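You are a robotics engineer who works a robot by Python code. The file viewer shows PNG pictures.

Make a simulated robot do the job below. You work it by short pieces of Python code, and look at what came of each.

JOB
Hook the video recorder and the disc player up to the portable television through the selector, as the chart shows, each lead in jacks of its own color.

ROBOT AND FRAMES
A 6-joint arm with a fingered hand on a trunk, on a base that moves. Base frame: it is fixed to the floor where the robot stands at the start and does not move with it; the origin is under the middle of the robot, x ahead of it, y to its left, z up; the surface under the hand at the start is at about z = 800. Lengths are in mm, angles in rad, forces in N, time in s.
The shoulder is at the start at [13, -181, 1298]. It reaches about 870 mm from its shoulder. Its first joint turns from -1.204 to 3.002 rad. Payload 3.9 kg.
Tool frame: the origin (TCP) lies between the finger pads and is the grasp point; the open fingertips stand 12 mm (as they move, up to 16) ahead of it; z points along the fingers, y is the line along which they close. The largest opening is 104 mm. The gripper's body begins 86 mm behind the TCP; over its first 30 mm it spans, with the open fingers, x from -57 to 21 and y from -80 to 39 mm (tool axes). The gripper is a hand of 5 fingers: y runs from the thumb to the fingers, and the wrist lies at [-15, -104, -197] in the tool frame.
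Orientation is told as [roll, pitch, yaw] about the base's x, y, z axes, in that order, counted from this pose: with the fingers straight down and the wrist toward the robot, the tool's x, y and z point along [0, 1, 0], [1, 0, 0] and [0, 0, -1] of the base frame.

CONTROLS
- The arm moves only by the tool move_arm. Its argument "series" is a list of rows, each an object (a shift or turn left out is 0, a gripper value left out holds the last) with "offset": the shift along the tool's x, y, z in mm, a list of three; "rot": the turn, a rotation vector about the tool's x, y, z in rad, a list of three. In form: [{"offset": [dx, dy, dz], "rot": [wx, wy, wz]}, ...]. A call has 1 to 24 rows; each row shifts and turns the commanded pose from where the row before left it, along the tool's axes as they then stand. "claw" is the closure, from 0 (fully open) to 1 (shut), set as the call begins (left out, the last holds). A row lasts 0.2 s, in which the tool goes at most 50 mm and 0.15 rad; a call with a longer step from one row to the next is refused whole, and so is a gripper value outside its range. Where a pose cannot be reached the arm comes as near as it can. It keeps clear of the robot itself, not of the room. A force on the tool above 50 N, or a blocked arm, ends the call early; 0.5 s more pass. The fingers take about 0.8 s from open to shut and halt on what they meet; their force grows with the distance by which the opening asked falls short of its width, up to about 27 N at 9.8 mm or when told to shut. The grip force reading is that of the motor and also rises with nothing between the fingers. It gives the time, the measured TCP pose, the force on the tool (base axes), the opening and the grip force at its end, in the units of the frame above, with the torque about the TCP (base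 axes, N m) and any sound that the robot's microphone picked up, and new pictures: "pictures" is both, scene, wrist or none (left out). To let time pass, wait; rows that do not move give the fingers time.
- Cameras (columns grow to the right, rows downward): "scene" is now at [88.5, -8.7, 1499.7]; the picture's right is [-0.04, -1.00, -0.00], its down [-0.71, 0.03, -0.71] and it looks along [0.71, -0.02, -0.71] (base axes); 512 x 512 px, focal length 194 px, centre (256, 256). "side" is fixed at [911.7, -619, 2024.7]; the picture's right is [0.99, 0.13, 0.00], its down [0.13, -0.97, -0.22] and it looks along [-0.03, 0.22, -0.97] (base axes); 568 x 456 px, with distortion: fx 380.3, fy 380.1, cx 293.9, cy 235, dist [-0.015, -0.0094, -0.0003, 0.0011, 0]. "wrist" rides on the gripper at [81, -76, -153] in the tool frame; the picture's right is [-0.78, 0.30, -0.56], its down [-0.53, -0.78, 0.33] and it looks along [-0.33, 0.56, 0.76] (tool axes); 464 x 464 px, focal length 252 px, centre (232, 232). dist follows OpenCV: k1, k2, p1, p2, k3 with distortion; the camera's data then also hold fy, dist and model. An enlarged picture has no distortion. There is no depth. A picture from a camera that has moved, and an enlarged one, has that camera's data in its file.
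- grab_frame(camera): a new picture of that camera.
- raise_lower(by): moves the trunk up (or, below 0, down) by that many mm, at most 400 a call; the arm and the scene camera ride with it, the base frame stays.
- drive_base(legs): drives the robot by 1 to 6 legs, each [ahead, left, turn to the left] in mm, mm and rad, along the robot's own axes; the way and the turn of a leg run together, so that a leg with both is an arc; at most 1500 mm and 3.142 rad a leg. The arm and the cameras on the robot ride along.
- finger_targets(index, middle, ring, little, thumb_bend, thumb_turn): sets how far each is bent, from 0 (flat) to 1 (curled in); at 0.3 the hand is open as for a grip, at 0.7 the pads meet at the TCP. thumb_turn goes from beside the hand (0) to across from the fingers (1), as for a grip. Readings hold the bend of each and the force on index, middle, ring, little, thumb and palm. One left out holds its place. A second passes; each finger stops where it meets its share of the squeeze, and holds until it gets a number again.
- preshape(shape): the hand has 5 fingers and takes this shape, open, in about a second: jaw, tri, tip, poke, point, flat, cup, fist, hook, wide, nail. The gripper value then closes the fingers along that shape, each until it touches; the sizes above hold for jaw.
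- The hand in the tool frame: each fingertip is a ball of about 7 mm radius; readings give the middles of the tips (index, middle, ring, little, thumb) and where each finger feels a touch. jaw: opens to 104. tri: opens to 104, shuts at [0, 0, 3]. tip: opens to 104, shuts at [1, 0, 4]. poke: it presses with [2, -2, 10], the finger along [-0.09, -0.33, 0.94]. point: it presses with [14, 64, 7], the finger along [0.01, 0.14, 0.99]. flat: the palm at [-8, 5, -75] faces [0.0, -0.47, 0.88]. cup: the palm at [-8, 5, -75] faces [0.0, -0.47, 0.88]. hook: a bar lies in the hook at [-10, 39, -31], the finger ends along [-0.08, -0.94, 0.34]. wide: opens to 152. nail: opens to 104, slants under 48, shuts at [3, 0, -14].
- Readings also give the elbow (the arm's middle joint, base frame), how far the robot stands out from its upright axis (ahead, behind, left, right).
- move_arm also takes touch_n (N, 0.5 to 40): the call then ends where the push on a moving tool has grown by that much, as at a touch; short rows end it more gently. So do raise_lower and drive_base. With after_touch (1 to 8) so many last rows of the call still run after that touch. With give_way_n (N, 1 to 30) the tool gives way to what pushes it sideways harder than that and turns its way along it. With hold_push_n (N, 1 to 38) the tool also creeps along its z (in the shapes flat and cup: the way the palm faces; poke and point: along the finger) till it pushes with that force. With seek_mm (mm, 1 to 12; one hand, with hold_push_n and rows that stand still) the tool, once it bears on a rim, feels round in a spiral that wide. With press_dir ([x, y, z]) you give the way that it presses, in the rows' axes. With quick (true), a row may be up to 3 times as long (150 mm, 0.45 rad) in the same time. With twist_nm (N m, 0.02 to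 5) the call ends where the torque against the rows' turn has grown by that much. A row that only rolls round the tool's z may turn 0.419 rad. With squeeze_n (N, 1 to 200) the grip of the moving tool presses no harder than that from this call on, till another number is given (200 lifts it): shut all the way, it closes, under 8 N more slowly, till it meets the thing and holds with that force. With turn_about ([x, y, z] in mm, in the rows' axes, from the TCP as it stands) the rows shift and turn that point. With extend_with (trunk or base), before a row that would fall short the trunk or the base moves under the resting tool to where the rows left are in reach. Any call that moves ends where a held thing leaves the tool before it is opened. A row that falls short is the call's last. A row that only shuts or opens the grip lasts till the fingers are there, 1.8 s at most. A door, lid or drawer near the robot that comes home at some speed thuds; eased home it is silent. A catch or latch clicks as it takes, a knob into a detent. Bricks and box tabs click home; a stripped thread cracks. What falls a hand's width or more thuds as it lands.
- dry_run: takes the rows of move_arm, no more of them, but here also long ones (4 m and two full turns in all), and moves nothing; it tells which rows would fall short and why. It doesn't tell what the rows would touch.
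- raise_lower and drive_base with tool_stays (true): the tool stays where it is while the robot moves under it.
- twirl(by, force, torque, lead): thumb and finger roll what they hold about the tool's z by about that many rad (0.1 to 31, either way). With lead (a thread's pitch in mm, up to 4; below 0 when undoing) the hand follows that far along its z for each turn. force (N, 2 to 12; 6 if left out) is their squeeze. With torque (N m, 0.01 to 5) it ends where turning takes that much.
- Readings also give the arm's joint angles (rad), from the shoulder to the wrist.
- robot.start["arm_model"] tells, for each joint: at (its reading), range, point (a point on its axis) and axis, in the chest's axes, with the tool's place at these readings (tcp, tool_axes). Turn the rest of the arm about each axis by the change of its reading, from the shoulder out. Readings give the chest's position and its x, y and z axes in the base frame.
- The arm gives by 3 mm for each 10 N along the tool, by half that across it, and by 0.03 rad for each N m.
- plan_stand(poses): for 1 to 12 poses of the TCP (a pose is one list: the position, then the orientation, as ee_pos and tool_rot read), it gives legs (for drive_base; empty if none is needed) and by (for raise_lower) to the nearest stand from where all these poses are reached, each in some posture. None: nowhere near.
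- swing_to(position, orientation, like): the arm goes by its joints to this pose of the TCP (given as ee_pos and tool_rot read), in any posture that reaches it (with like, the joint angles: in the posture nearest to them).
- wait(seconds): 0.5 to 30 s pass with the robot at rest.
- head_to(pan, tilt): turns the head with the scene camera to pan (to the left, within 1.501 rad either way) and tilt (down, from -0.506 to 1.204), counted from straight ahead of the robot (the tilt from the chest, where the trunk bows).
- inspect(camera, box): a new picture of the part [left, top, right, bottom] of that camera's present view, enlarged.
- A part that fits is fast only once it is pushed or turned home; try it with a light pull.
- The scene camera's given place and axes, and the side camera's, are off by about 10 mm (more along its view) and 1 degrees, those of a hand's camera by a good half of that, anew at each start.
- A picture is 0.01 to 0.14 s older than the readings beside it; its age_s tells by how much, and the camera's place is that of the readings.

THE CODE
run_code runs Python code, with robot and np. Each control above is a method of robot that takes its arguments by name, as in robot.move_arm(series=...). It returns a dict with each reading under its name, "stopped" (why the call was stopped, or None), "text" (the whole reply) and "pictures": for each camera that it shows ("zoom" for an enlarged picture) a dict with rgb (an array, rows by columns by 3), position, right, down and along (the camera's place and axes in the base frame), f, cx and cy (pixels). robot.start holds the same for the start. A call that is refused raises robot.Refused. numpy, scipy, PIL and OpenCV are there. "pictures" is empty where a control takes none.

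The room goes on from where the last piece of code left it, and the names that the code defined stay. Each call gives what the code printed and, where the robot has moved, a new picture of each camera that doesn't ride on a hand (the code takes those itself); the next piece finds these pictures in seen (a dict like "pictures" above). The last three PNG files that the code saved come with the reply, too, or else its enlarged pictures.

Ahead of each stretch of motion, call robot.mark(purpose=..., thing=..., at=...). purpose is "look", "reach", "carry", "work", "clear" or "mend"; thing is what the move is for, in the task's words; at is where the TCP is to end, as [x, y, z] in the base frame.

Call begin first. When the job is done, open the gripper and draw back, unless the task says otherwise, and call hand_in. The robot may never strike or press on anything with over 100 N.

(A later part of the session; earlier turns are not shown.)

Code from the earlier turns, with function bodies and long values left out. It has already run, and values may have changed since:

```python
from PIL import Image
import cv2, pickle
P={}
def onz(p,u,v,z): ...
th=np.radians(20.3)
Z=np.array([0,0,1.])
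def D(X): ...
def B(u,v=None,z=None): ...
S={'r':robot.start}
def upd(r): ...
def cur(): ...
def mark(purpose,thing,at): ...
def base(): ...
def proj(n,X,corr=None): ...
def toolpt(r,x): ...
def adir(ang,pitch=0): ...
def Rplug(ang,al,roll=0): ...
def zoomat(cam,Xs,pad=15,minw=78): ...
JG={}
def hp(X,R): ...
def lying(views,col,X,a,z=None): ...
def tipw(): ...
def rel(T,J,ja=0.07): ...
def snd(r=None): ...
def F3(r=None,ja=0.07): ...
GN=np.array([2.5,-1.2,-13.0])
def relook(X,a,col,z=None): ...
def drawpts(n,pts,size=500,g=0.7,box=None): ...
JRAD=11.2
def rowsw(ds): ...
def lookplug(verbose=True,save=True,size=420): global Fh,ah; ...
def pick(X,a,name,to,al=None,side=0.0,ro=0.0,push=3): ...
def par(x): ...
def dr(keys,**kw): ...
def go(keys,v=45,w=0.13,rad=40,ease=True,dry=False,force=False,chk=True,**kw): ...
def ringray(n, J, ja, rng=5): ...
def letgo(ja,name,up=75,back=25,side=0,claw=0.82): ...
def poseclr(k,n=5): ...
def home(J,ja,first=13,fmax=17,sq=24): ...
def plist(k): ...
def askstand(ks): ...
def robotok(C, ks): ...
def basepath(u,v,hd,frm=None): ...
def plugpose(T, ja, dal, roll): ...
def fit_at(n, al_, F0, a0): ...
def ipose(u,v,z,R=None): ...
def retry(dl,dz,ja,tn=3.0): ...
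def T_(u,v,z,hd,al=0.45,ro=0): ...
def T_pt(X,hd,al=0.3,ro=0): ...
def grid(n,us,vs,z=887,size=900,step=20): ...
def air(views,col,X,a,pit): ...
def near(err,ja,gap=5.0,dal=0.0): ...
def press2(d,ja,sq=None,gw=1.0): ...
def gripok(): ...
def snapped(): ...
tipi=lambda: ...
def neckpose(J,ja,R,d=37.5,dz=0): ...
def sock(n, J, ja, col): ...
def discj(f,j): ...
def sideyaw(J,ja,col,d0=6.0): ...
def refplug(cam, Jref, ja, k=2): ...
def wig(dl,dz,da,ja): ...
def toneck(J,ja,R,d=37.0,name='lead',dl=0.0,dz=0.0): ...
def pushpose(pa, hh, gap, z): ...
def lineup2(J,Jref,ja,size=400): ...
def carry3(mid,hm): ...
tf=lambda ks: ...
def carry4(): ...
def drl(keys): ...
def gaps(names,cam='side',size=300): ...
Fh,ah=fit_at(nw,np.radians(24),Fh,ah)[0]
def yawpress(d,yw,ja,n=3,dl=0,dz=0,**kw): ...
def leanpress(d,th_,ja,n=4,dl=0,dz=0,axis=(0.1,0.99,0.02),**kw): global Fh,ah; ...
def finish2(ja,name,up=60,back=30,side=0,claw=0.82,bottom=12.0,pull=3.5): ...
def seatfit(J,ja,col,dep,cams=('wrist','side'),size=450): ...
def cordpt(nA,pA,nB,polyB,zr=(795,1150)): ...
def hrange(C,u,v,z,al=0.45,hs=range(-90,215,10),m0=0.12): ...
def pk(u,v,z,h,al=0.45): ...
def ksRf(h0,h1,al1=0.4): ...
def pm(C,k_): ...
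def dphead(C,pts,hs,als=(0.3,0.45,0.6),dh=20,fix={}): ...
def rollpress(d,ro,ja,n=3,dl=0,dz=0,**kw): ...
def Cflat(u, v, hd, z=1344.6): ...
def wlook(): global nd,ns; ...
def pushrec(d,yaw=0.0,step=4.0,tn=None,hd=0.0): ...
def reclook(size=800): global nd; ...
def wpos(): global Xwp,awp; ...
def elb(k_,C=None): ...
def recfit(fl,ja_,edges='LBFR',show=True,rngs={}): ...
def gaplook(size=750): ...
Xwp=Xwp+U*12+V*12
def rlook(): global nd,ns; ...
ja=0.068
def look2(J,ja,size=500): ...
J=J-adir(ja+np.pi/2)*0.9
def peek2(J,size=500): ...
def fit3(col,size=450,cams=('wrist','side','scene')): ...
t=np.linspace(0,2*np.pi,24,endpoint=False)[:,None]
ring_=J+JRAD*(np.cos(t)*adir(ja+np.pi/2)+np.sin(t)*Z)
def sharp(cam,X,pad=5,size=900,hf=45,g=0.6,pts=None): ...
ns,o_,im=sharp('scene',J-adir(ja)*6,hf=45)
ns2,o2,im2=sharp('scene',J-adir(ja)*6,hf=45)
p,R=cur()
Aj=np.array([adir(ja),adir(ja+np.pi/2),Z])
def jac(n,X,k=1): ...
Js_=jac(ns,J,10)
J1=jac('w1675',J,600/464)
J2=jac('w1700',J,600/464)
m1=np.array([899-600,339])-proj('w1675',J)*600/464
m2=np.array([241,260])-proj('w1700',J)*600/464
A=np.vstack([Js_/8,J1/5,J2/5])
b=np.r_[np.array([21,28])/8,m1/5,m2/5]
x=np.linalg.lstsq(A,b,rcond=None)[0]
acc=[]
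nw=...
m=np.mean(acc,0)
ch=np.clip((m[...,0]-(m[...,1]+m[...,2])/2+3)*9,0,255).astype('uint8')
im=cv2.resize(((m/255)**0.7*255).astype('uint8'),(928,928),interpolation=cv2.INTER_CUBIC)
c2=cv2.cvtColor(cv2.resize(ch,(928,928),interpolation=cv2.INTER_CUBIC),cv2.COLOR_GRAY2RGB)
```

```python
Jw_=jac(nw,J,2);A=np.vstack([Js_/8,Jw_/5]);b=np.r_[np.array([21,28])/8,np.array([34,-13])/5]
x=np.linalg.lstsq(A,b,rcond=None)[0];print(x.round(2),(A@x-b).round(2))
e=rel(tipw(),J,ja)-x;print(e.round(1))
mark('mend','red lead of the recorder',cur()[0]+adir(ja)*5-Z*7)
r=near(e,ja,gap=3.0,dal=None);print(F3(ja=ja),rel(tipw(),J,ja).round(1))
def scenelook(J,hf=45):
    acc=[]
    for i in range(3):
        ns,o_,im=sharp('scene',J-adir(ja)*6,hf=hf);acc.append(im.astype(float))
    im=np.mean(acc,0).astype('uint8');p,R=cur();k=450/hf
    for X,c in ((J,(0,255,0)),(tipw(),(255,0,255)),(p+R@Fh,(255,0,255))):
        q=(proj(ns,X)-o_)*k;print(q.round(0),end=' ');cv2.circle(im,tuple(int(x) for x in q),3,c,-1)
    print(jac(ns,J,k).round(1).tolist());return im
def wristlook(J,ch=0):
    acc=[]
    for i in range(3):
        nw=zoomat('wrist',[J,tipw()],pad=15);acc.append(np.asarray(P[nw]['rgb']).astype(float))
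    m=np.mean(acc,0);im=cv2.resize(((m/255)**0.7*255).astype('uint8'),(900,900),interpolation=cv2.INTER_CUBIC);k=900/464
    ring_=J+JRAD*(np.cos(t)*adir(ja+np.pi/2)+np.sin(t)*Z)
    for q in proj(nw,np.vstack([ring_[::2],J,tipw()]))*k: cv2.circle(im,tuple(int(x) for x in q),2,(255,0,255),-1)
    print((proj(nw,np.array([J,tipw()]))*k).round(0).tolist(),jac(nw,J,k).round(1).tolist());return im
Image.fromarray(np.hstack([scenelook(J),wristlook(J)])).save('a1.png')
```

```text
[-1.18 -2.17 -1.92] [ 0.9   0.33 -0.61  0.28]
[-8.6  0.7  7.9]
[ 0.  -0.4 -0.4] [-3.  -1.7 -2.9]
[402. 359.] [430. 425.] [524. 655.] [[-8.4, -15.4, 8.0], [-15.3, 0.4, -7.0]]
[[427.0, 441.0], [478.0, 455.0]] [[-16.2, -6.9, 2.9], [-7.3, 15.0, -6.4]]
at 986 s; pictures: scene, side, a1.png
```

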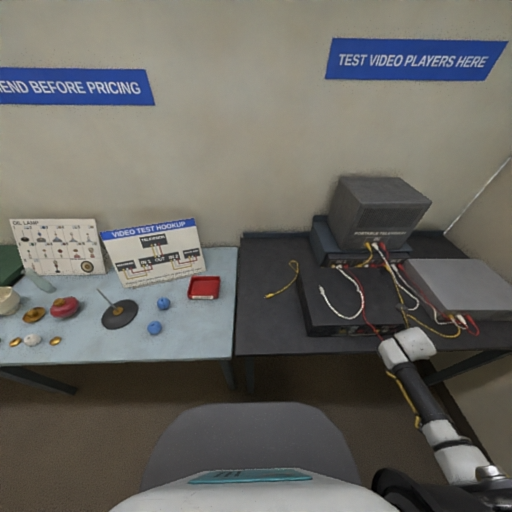

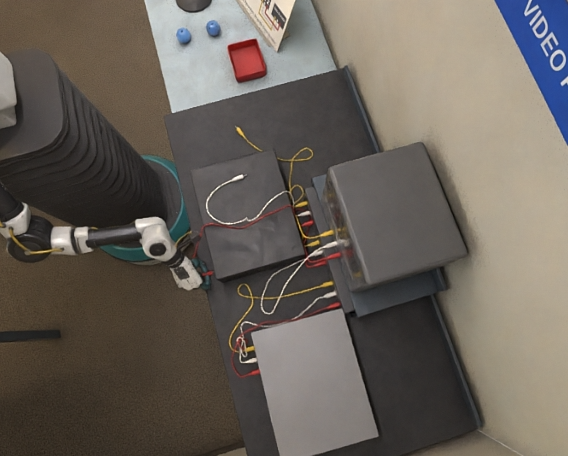

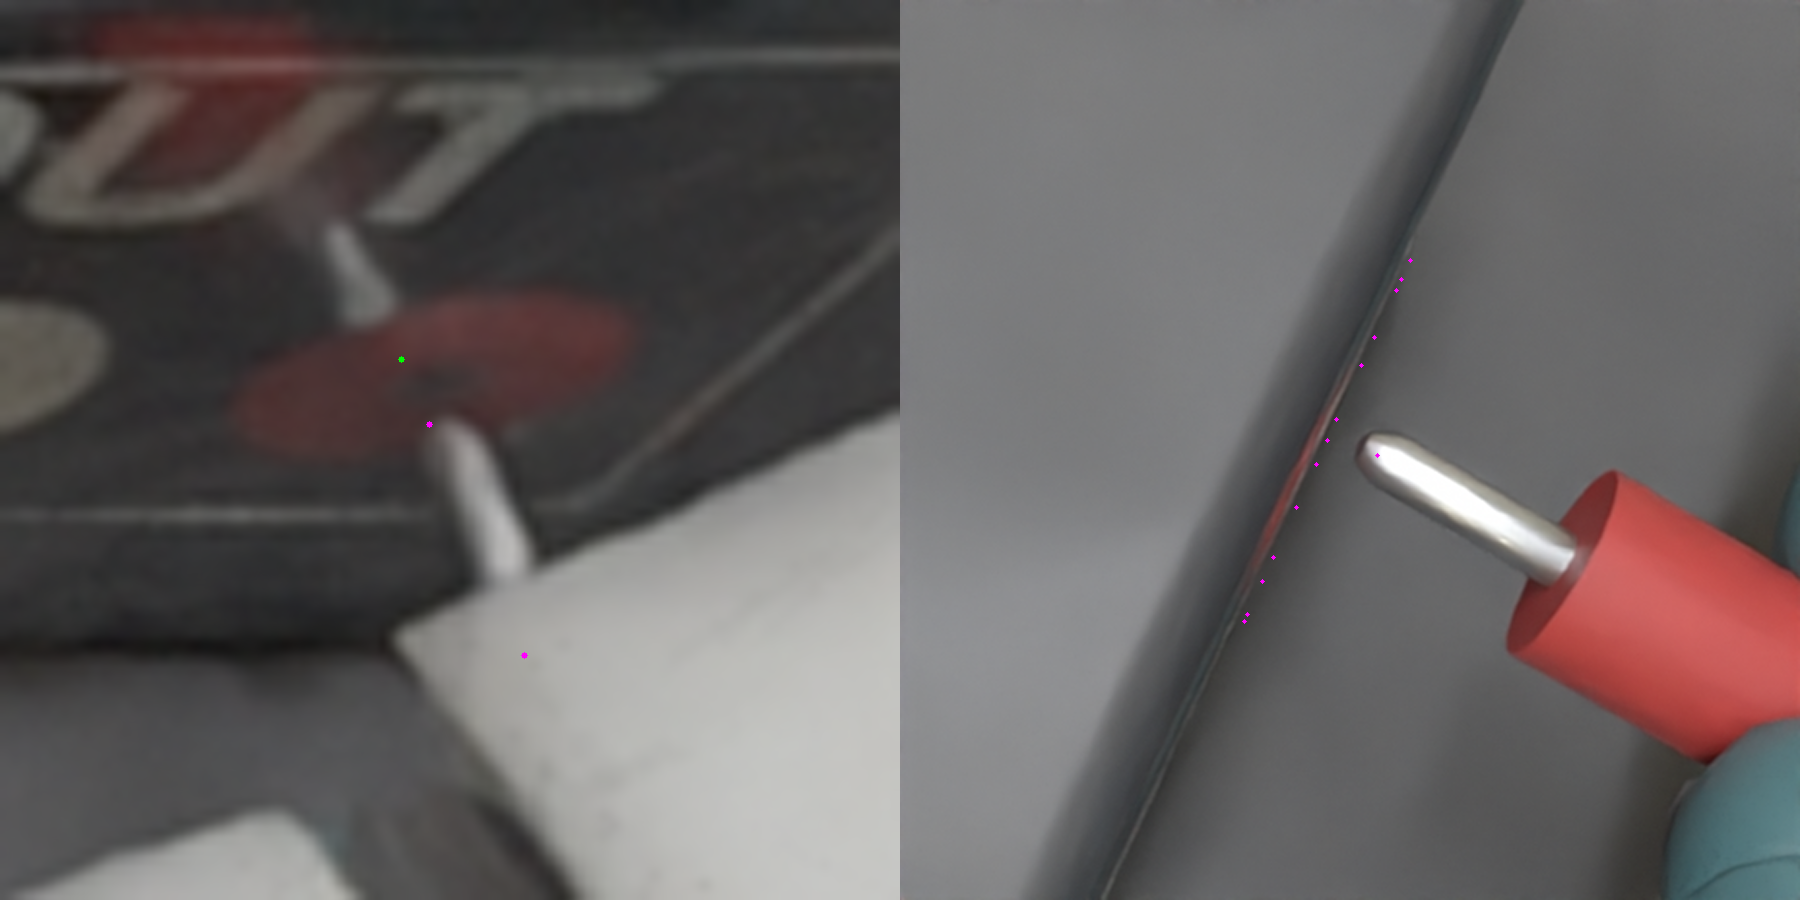

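```python
mark('work','red lead of the recorder',cur()[0]+adir(ja)*8)
p0=cur()[0];a_=adir(ja)
r=upd(robot.move_arm(series=rowsw([a_*1.5+Z*0.3]*2+[a_*1.5+Z*0.25]*2+[a_*1.2+Z*0.6]*2),touch_n=2.5))
print(rel(cur()[0],p0,ja).round(1),F3(ja=ja),r['stopped'],r['finger forces'],snd())
nw=lookplug(save=False);print(rel(tipw(),J,ja).round(1),rel(cur()[1]@ah,0,ja).round(2))
Image.fromarray(np.hstack([scenelook(J),wristlook(J)])).save('a1.png')
```

```text
[ 5.1 -0.6  1.6] [-1.2  0.8  0.2] stopped in row 6: the force on the tool changed by as much as was asked; the commanded pose now lies on the row's line, as far along as the tool got [11.3, 0.1, 0.0, 0.0, 13.0, 0.0] []
held [21.5]: ahead 17.3 off [-0.5 -1.   3.5] al 8.0 yaw 1.0
[ 1.6 -1.7 -0.8] [ 0.98 -0.01  0.18]
[402. 358.] [408. 339.] [503. 569.] [[-8.4, -15.4, 8.0], [-15.3, 0.4, -7.0]]
[[459.0, 471.0], [442.0, 440.0]] [[-16.0, -6.7, 3.2], [-7.2, 15.0, -6.1]]
at 988 s; pictures: scene, side, a1.png
```

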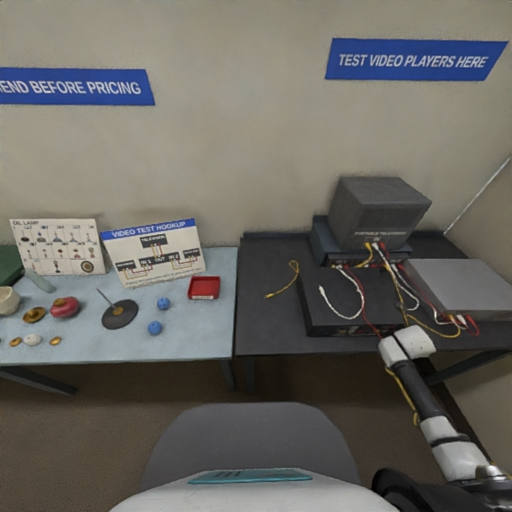

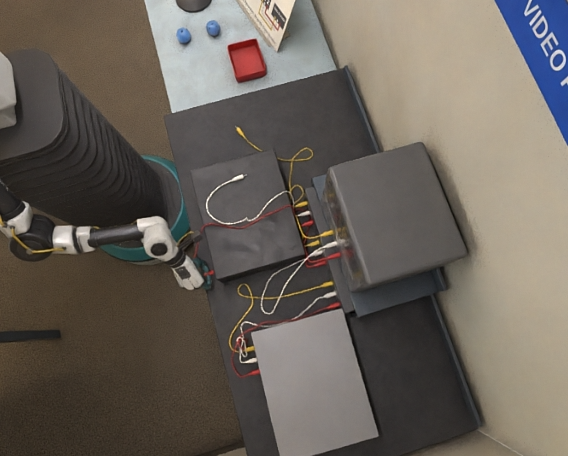

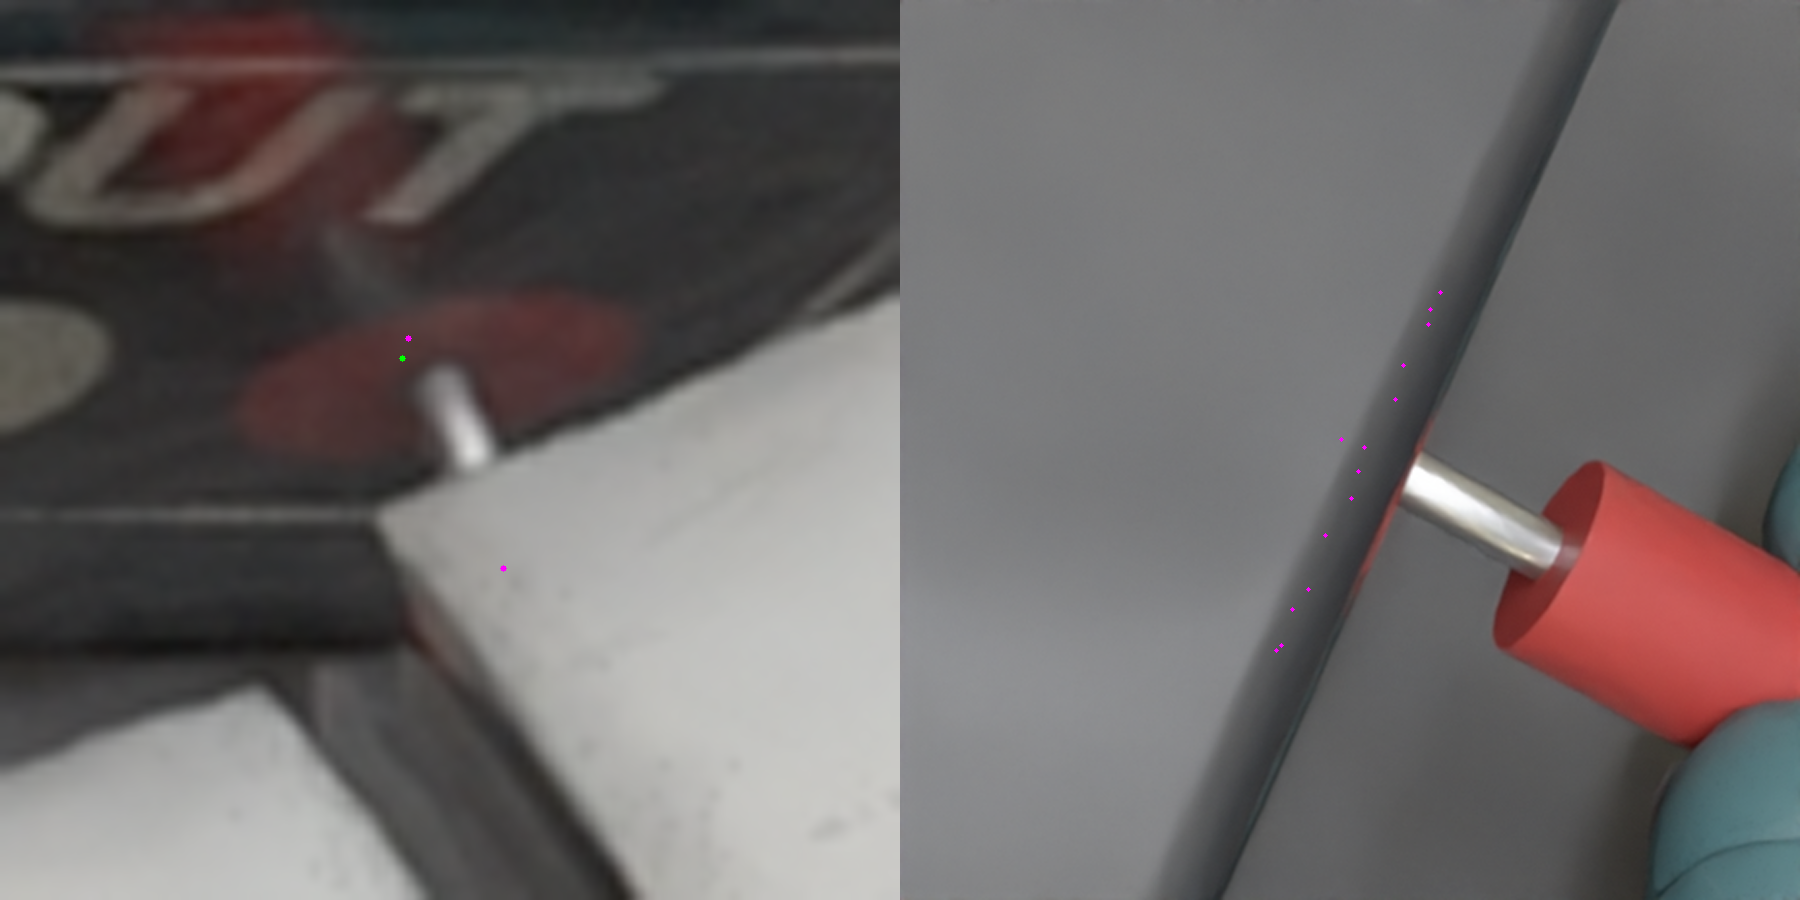

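```python
dJ=np.array([-1.4,-1.7,-1.3])@Aj
J=J+dJ;JG['rR']=J.copy();print(D(J))
def pinchrel():
    p,R=cur();c=Fh-ah*((Fh-GN)@ah);return rel(p+R@c,J,ja).round(1)
print(pinchrel())
r=leanpress(4.0,0.0,ja,n=5,dl=0.3,dz=6.5)
nw=lookplug(save=False);print('tip',rel(tipw(),J,ja).round(1),rel(cur()[1]@ah,0,ja).round(2),'pinch',pinchrel())
peek2(J)
```

```text
[ 446.28 -696.33  839.7 ]
[-27.8   0.3  -5. ]
leanpress moved [2.3 0.2 5.6] F [-3.2  1.7 -0.6] [18.9, 0.0, 0.0, 0.1, 21.2, 0.1] [-0.07, -0.04, 0.04] []
held [21.3]: ahead 16.7 off [-0.9 -1.6  3.1] al 17.4 yaw 2.0
tip [4.6 0.5 1.1] [ 1.   -0.02  0.01] pinch [-26.1   1.1   0.8]
at 989 s; pictures: scene, side, a1.png
```

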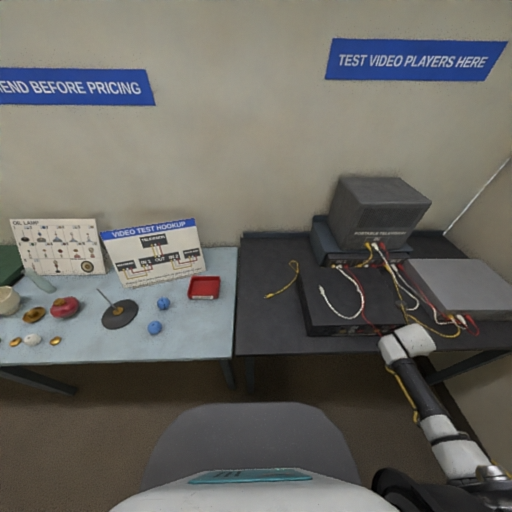

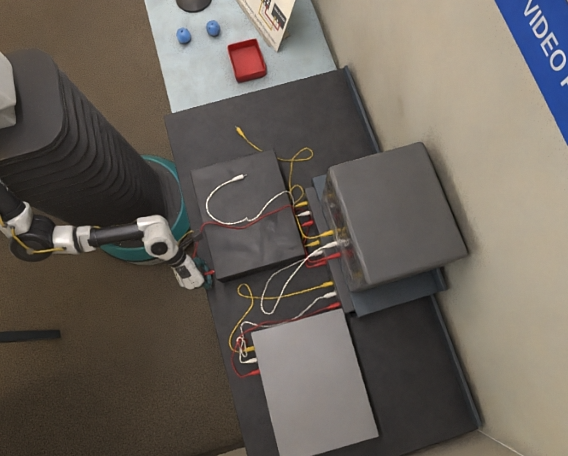

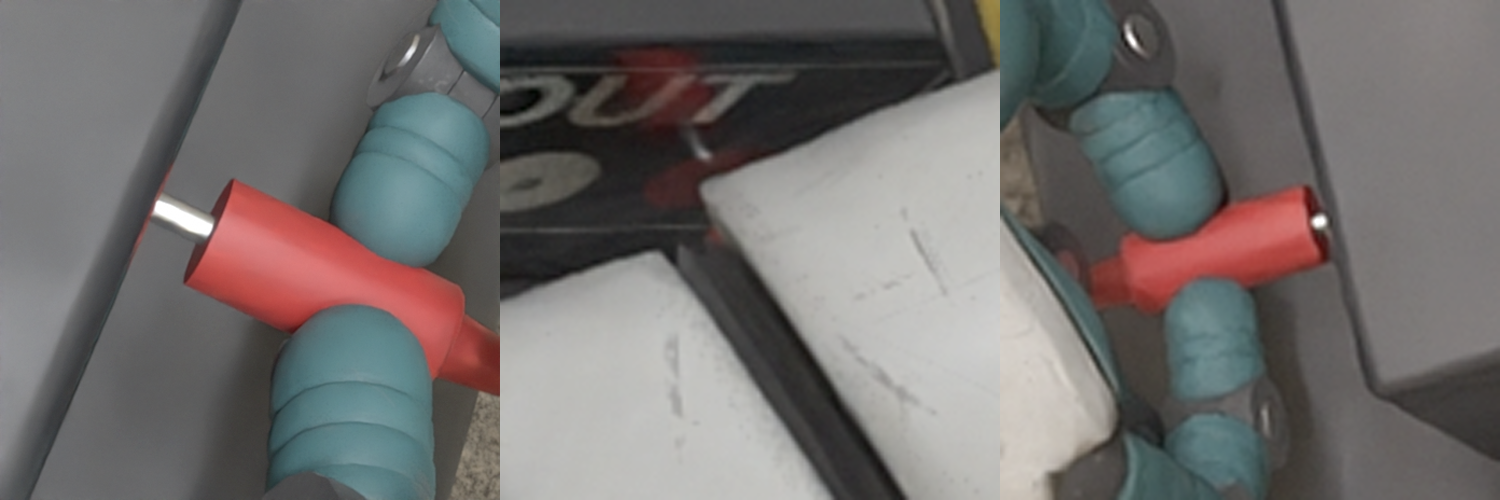

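```python
r=leanpress(7.0,0.0,ja,n=5,dl=0.4,dz=1.2)
nw=lookplug(save=False);print('tip',rel(tipw(),J,ja).round(1),rel(cur()[1]@ah,0,ja).round(2),'pinch',pinchrel())
peek2(J)
```

```text
leanpress moved [5.5 0.1 0.5] F [-9.1  1.8 -1.7] [19.5, 0.0, 0.1, 0.1, 20.7, 0.0] [0.01, -0.06, 0.01] []
held [16.8]: ahead 17.4 off [-1.1 -1.   2.9] al 20.8 yaw 1.7
tip [10.5  0.2 -0.2] [ 1.   -0.01 -0.05] pinch [-20.8   0.5   1.4]
at 991 s; pictures: scene, side, a1.png
```

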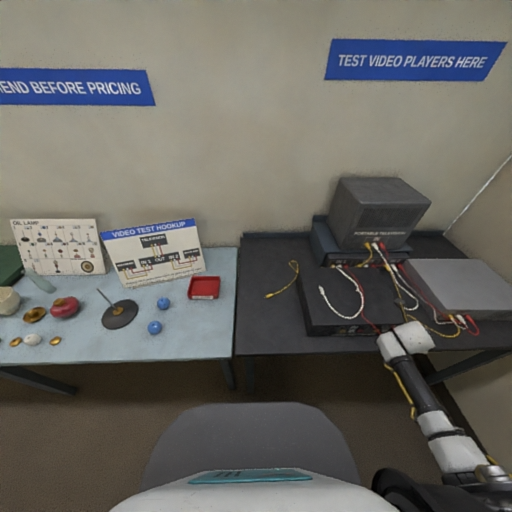

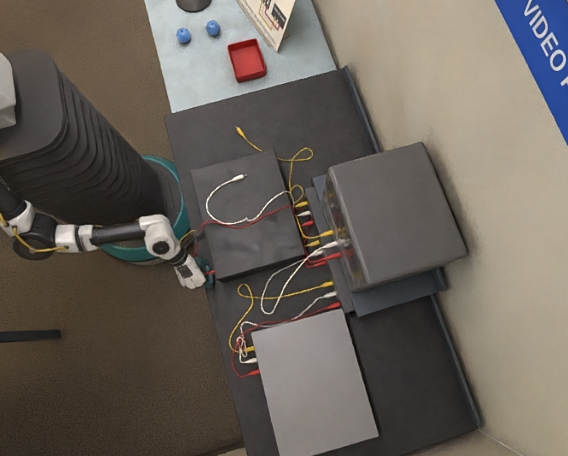

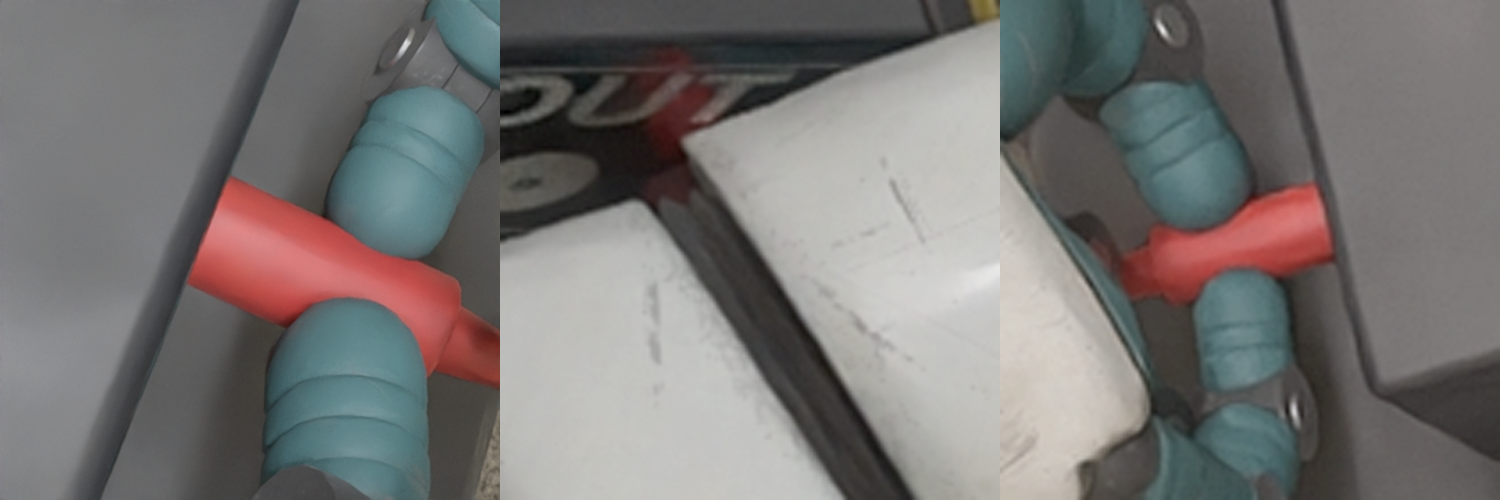

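```python
r=leanpress(3.5,0.0,ja,n=3,dl=0.6,dz=0.0)
nw=lookplug(save=False);print('tip',rel(tipw(),J,ja).round(1),rel(cur()[1]@ah,0,ja).round(2),'pinch',pinchrel())
peek2(J)
```

```text
leanpress moved [ 1.2  1.3 -1.1] F [-10.   -1.5   0.1] [20.6, 0.0, 0.0, 0.1, 18.7, 0.0] [0.05, -0.11, -0.05] []
held [16.2]: ahead 13.8 off [-1.3  0.9  2.9] al 23.2 yaw 0.6
tip [ 7.9  0.2 -2.4] [ 1.    0.01 -0.09] pinch [-19.8  -0.    0.2]
at 992 s; pictures: scene, side, a1.png
```

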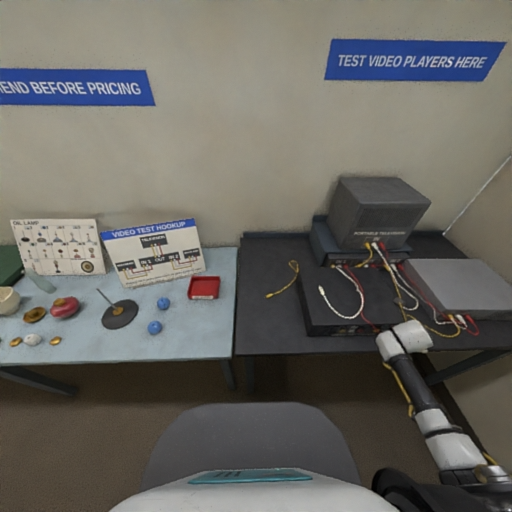

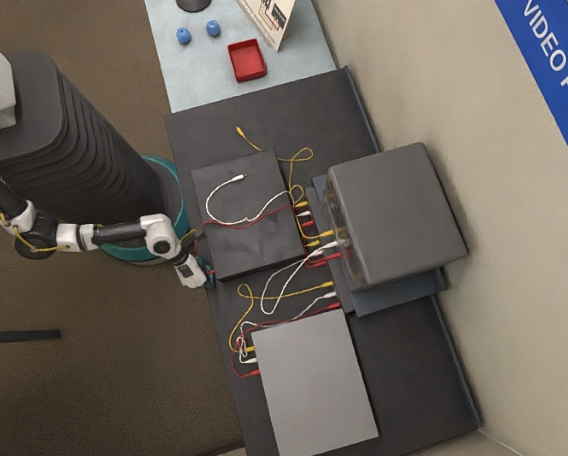

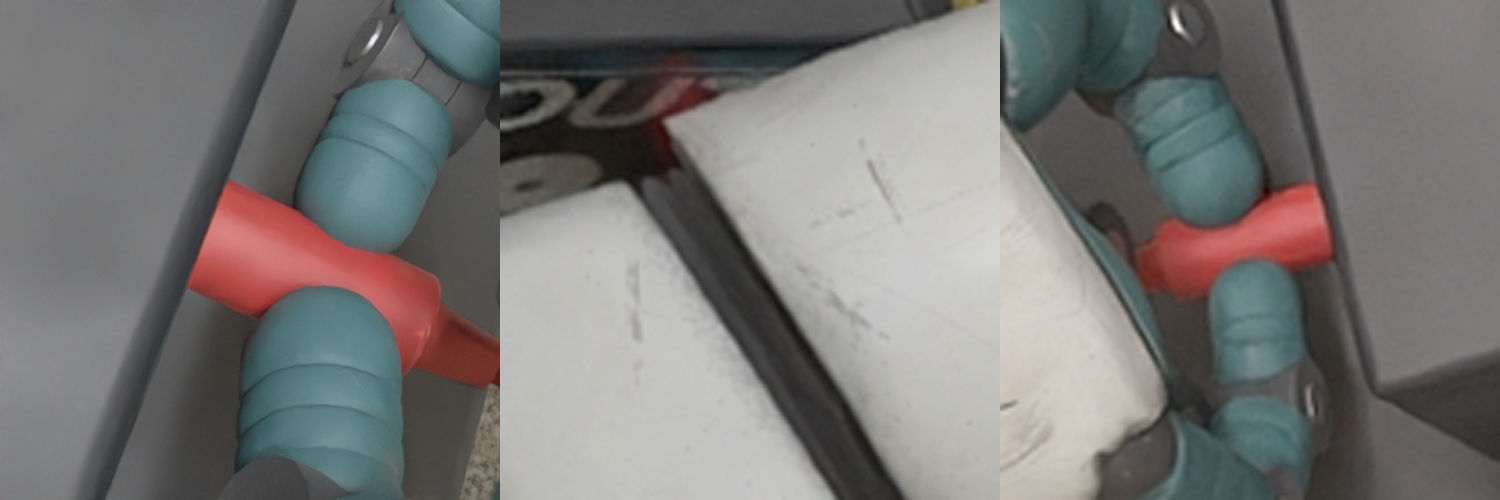

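```python
Fh=Fh+ah*3.2
r=leanpress(3.5,0.0,ja,n=3,dl=-0.2,dz=1.0)
print('pinch',pinchrel())
peek2(J)
```

```text
leanpress moved [ 3.8 -1.1  2.8] F [-8.8 -1.5 -1.7] [19.6, 0.0, 0.0, 0.0, 18.4, 0.0] [0.06, -0.06, -0.03] ['heard: snap']
pinch [-16.   -1.1   3. ]
at 993 s; pictures: scene, side, a1.png
```

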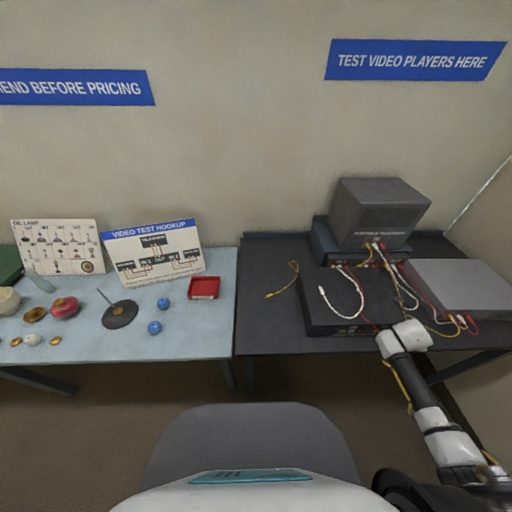

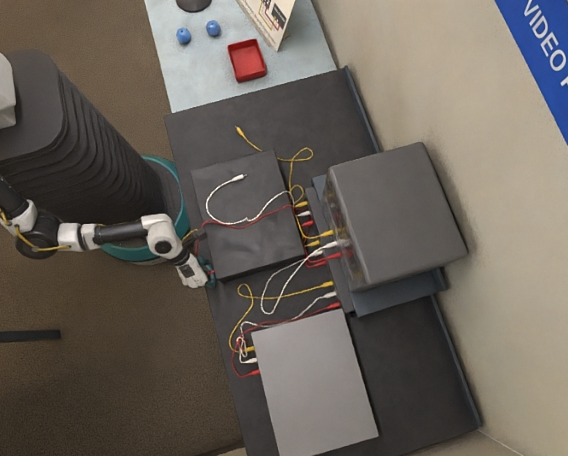

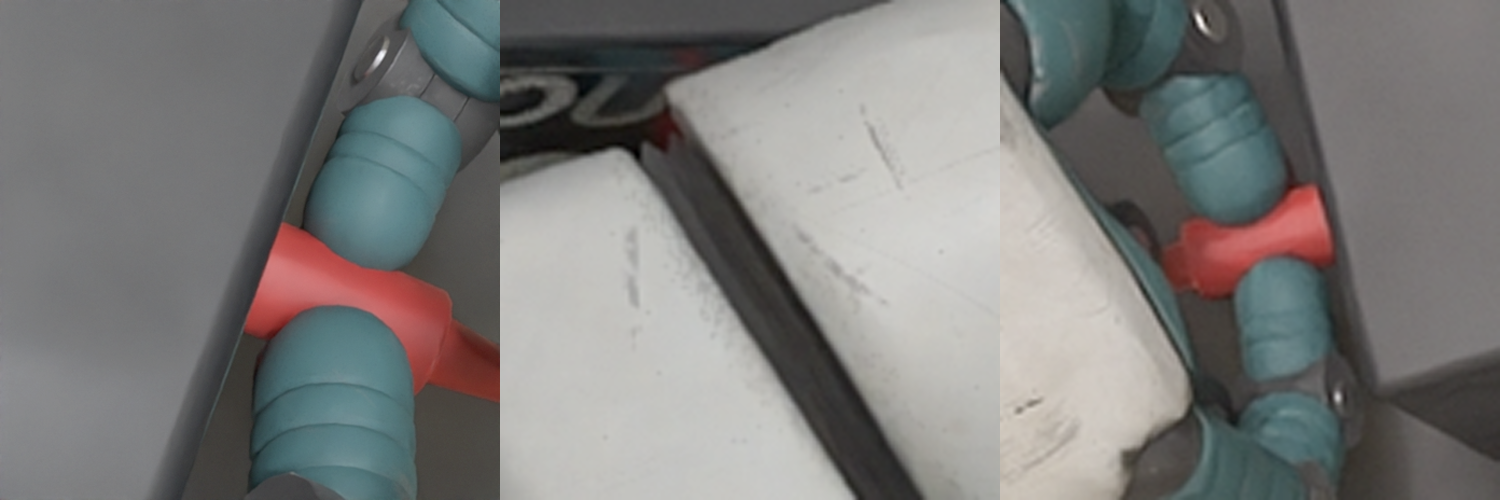

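```python
finish2(ja,'red lead of the recorder',up=90,back=30,side=0,claw=0.85,bottom=11.0)
n2=zoomat('scene',[JG['rY'],JG['rR']-adir(ja)*90,B(600,-500,900)],pad=8);n3=zoomat('side',[JG['rY'],JG['rR']-adir(ja)*120,B(700,-400,900)],pad=10)
Image.fromarray(np.hstack([drawpts(n2,[],800),drawpts(n3,[],800)])).save('a1.png')
```

```text
bottom [-9.8  1.6 -0.9] []
pull [-1.  -2.5 -2.2] [18.8, 0.0, 0.0, 0.0, 18.1, 0.0] []
pull [ 1.  -2.2 -1.9] [18.7, 0.1, 0.0, 0.1, 17.9, 0.0] []
open gap 16.5 [0.0, 0.0, 0.1, 0.0, 0.0, 0.0] [ 0.4 -0.3 -0.3] []
[]
at 998 s; pictures: scene, side, a1.png
```

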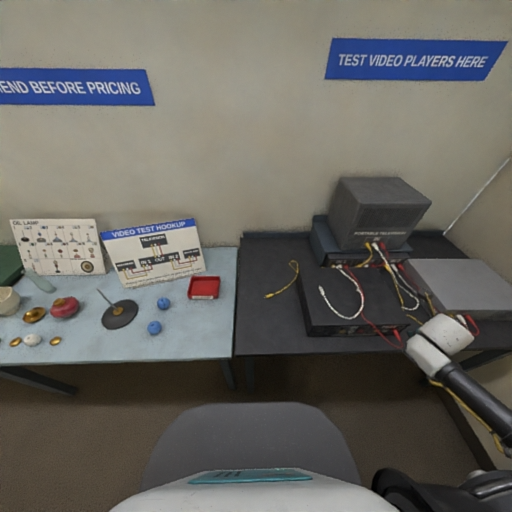

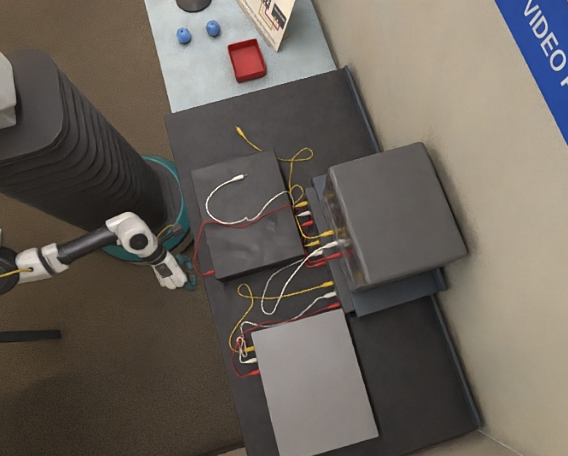

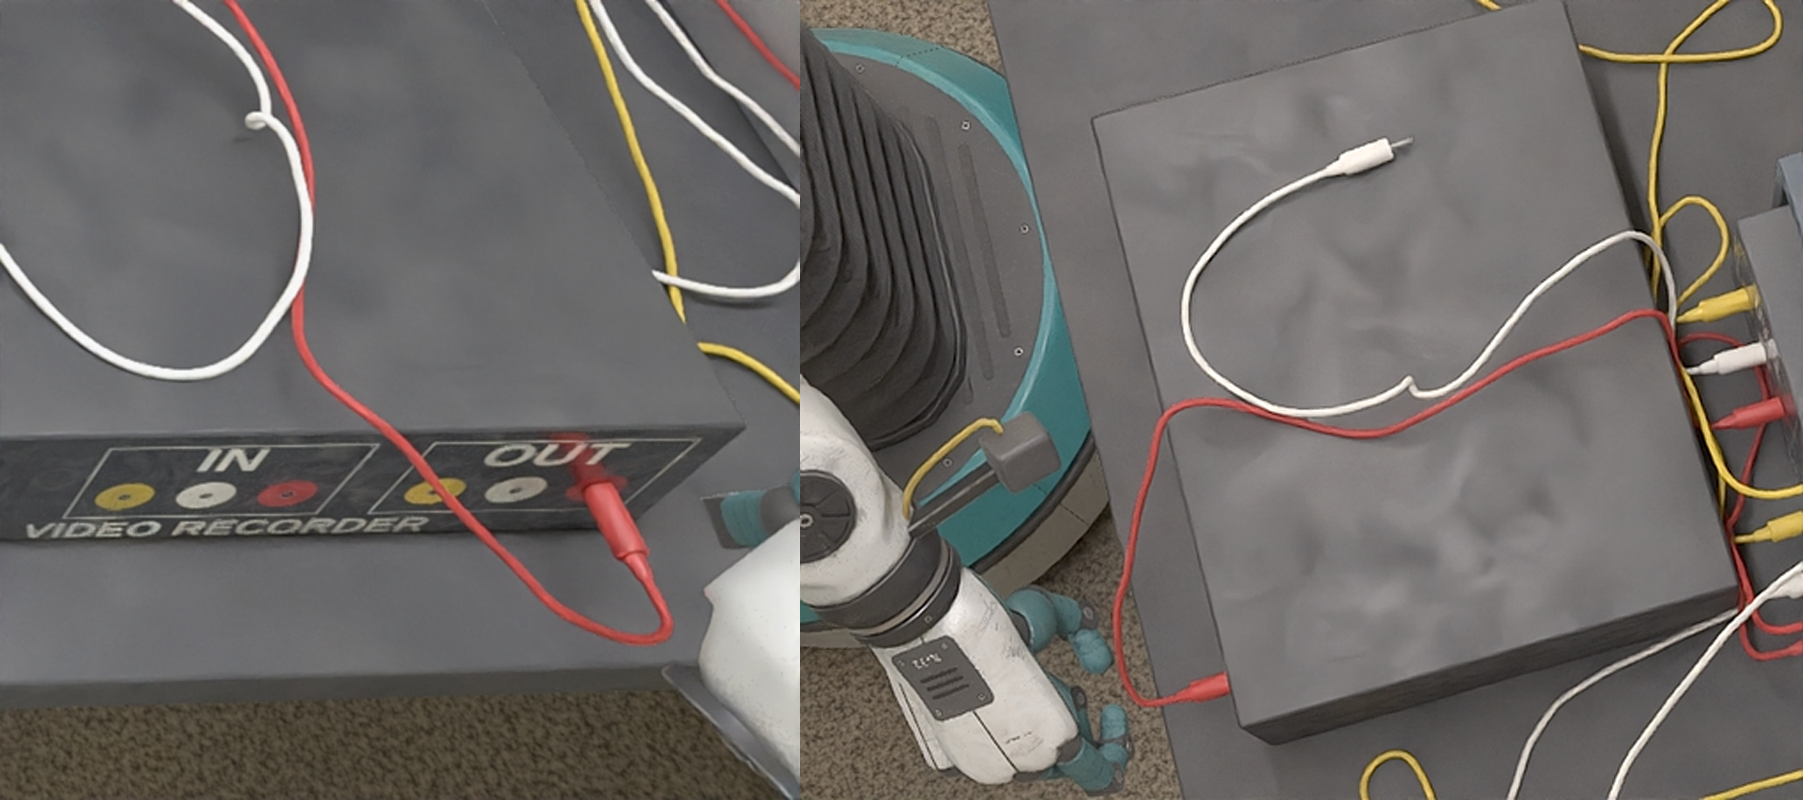

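```python
k2=P[n2]['rgb'].shape[0]/800;k3=P[n3]['rgb'].shape[0]/800
sc=[(230,0),(270,60),(298,130),(310,190),(302,280),(298,330),(320,375),(385,428),(440,490),(500,550),(555,605),(620,637),(660,638),(667,620),(645,580),(630,555)]
sd=[(1665,318),(1640,315),(1520,360),(1440,405),(1370,434),(1300,422),(1230,403),(1185,405),(1162,425),(1148,490),(1130,570),(1120,640),(1128,690),(1148,705),(1180,697),(1200,692)]
polyS=[(a*k2,b*k2) for a,b in sc]
RED=[]
for a,b in sd[2:]:
    X,d=cordpt(n3,((a-800)*k3,b*k3),n2,polyS,zr=(795,960));RED.append(X);print(D(X).round(0),round(d,1))
print()
wd=[(1672,320),(1668,270),(1650,240),(1625,236),(1580,262),(1525,305),(1480,365),(1445,392),(1412,385),(1370,403),(1310,414),(1250,397),(1205,362),(1187,315),(1197,265),(1235,215),(1290,185),(1335,168)]
WH=[onz(n3,(a-800)*k3,b*k3,899) for a,b in wd];print(np.array([D(x)[:2] for x in WH]).round(0).tolist(),np.linalg.norm(np.diff(WH,axis=0),axis=1).sum())
for k in ('i1Y','i1W','i1R'): print(k,D(JG[k]).round(0))
```

```text
[ 634. -574.  924.] 1.6
[ 587. -586.  915.] 0.3
[ 546. -590.  900.] 0.1
[ 511. -575.  900.] 0.5
[ 476. -558.  907.] 0.1
[ 454. -556.  913.] 0.2
[ 440. -565.  915.] 0.5
[ 423. -593.  895.] 0.7
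[ 401. -628.  869.] 0.3
[ 392. -668.  882.] 0.3
[ 384. -689.  846.] 0.1
[ 392. -698.  839.] 0.1
[ 403. -692.  807.] 0.2
[ 413. -690.  796.] 0.2

[[720.0, -562.0], [724.0, -534.0], [718.0, -515.0], [705.0, -509.0], [678.0, -519.0], [643.0, -536.0], [612.0, -564.0], [590.0, -575.0], [574.0, -567.0], [549.0, -572.0], [516.0, -571.0], [486.0, -555.0], [466.0, -530.0], [461.0, -502.0], [471.0, -474.0], [497.0, -450.0], [530.0, -439.0], [556.0, -435.0]] 494.05592352250994
i1Y [ 769. -541.  841.]
i1W [ 772. -575.  841.]
i1R [ 774. -609.  841.]
at 998 s; pictures: none, as the robot has not moved
```

```python
import linecache
nd=zoomat('side',[Xwp],pad=12);Xw,aw,s=lying([nd],'w',Xwp,np.radians(9),z=901.2);print(D(Xw).round(1),np.degrees(aw).round(1),s)
b,h=base();u0,v0=D(b)[:2];h0=h-th;print(u0,v0,h0,D(toolpt(S['r'],GN)).round(),S['r']['trunk travel left (down, up)'])
for ro in (0,0.1,0.2):
    Rw=Rplug(aw+0.02,0.45,ro);ks=[T_(385,-690,975,4,0.35),T_(480,-560,1010,7,0.42,ro),hp(Xw+Z*75,Rw),hp(Xw+Z*40,Rw),hp(Xw+Z*1,Rw)]
    print(ro,poseclr(ks[-1]),dr(ks))
```

```text
[ 570.5 -433.5  901.2] 8.1 380.1318581978258
18.548828017461645 -177.56393490565202 0.06169816184515109 [ 396. -701.  937.] [-449.0, 8.0]
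0 (np.float64(0.33), [('curl-rec', 5), ('thumb-rec', 8), ('index-rec', 8), ('palm-rec', 26), ('neck-rec', 87)]) ok
0.1 (np.float64(0.35), [('curl-rec', 3), ('index-rec', 6), ('thumb-rec', 11), ('palm-rec', 23), ('neck-rec', 94)]) ok
0.2 (np.float64(0.39), [('curl-rec', 1), ('index-rec', 3), ('thumb-rec', 15), ('palm-rec', 20), ('curl-desk', 94)]) ok
at 998 s; pictures: scene, side, 2868_zoom.png
```

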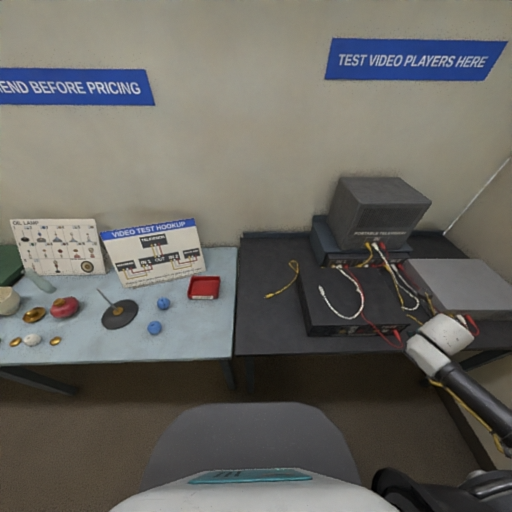

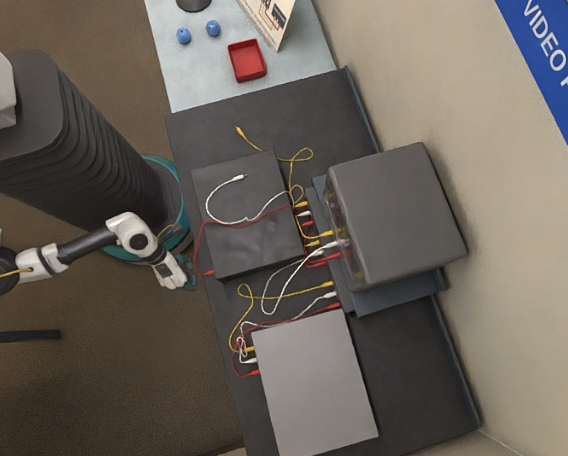

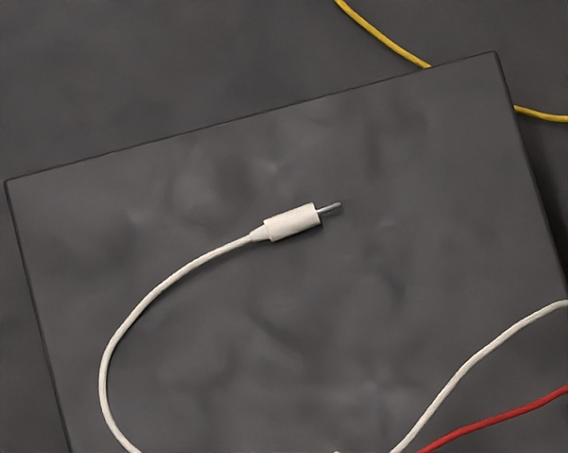

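```python
JG['rW']=JG['rR']+adir(ja+np.pi/2)*33.85;JG['rY']=JG['rW']+adir(ja+np.pi/2)*33.85
JW=JG['rW'];print(D(JW),D(JG['rY']))
for JJ in (JG['rW'],JG['rY']):
  for ro in (-0.2,-0.3,-0.35):
    kk=[hp(JJ-adir(ja)*50+Z*60,Rplug(ja,0.42,ro)),hp(JJ-adir(ja)*45,Rplug(ja,0.42,ro)),hp(JJ-adir(ja)*17,Rplug(ja,0.42,ro))]
    print(ro,poseclr(kk[-1]),dr(kk))
Rw=Rplug(aw+0.02,0.45,0);ks=[T_(400,-685,980,4,0.35),T_(480,-560,1005,7,0.42),hp(Xw+Z*75,Rw),hp(Xw+Z*40,Rw)]
mark('reach','white lead of the recorder',Xw)
r=go(ks,v=42,rad=25,claw=0.79)
Xw,aw=relook(Xw,aw,'w')
```

```text
[ 443.98 -662.56  839.7 ] [ 441.68 -628.79  839.7 ]
-0.2 (np.float64(0.81), [('thumb-rec', 12), ('index-rec', 14), ('palm-rec', 26), ('curl-rec', 27), ('thumb-desk', 30)]) ok
-0.3 (np.float64(0.78), [('thumb-rec', 12), ('index-rec', 14), ('palm-rec', 26), ('thumb-desk', 26), ('curl-rec', 27)]) ok
-0.35 (np.float64(0.76), [('thumb-rec', 12), ('index-rec', 14), ('thumb-desk', 24), ('palm-rec', 26), ('curl-rec', 27)]) ok
-0.2 (np.float64(0.73), [('thumb-rec', 12), ('index-rec', 13), ('palm-rec', 25), ('curl-rec', 27), ('thumb-desk', 30)]) ok
-0.3 (np.float64(0.7), [('thumb-rec', 12), ('index-rec', 13), ('palm-rec', 25), ('thumb-desk', 26), ('curl-rec', 27)]) ok
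-0.35 (np.float64(0.69), [('thumb-rec', 12), ('index-rec', 13), ('thumb-desk', 24), ('palm-rec', 25), ('curl-rec', 27)]) ok
plug [ 573.2 -432.6  901.2] 10.4 shift [2.8 0.5 0. ] score 280
at 1002 s; pictures: scene, side, a1.png
```

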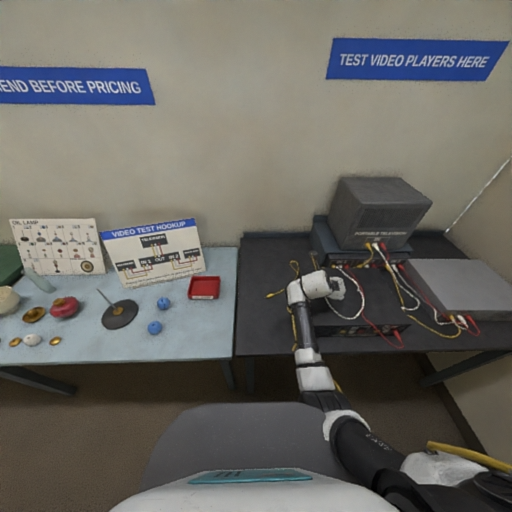

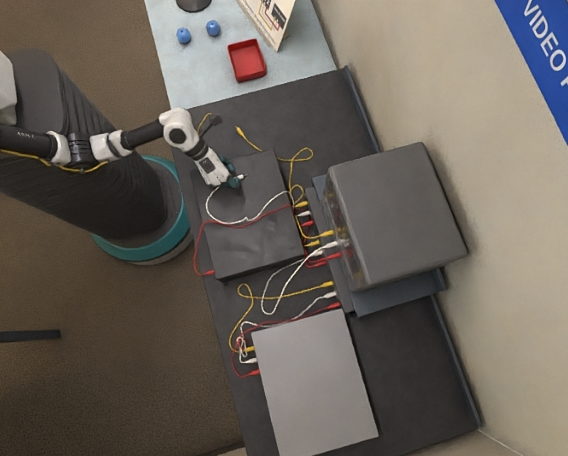

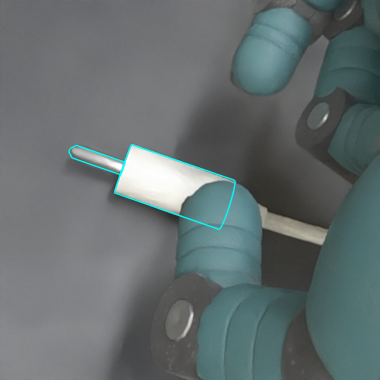

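```python
J=JG['rW']
ok=pick(Xw-adir(aw)*1.0,aw+np.radians(1.0),'white lead of the recorder',J-adir(ja)*45,al=0.45);print(ok)
```

```text
down G [ 571.  -431.3  902.4] [-0.9  1.7  1.2] [0.3, -0.9, 1.7] ['touch: [-, -, -, -, [-1.8, -21.1, -6.9]]']
shut G [ 571.6 -431.4  900. ] gap 8.7 [5.4, 0.0, 0.0, 0.0, 5.2, 0.0] ['touch: [[3.5, 7.0, -12.9], -, -, -, [2.0, -9.7, -13.6]]'] [-0.1, -0.7, 3.1]
lifted [9.0, 0.1, 0.0, 0.0, 8.8, 0.0] ['touch: [[5.0, 3.9, -12.3], -, -, -, [3.6, -7.3, -13.0]]']
held [23.6]: ahead 17.2 off [-1.4 -0.9  2.9] al 23.8 yaw -5.3
True
at 1006 s; pictures: scene, side, a1.png
```

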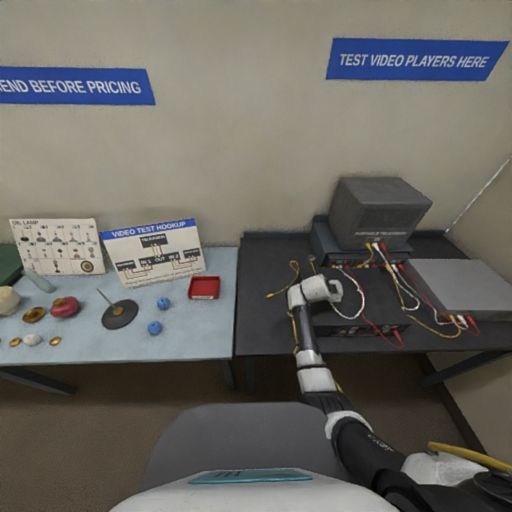

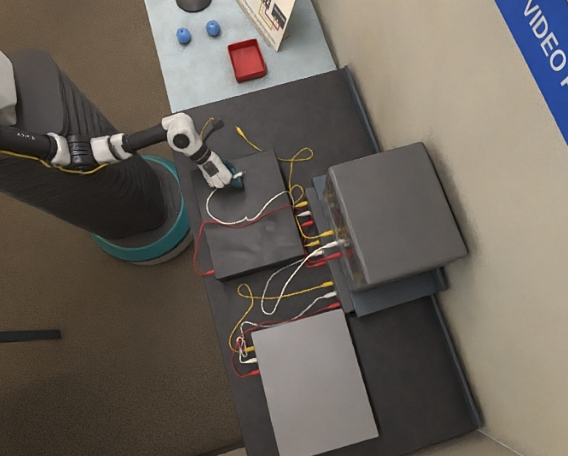

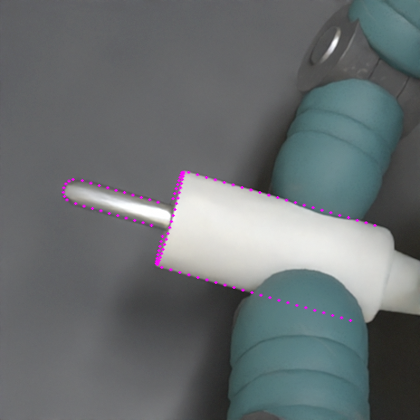

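```python
k=plugpose(J-adir(ja)*50+Z*4,ja,0.0,0.0);mark('carry','white lead of the recorder',k[0])
ks=[T_(550,-470,965,5,0.44),T_(490,-590,990,-8,0.43),T_(420,-700,965,-18,0.42),T_(385,-750,940,-24,0.42)];go(ks,dry=True)
r=go(ks,v=28,w=0.1,rad=40);print(r['finger forces'],r['force'],snd())
rlook()
```

```text
robot: ok
n 10 err 0 margin 0.35 maxdq 0.13 end [-0.21  0.82  0.    1.68  0.05 -1.52  2.35] | clear [('plug-rec', 29, 0)]
  min cone 0.37
[8.0, 0.0, 0.0, 0.0, 8.2, 0.0] [0.4, 0.8, -0.2] []
at 1011 s; pictures: scene, side, a1.png
```

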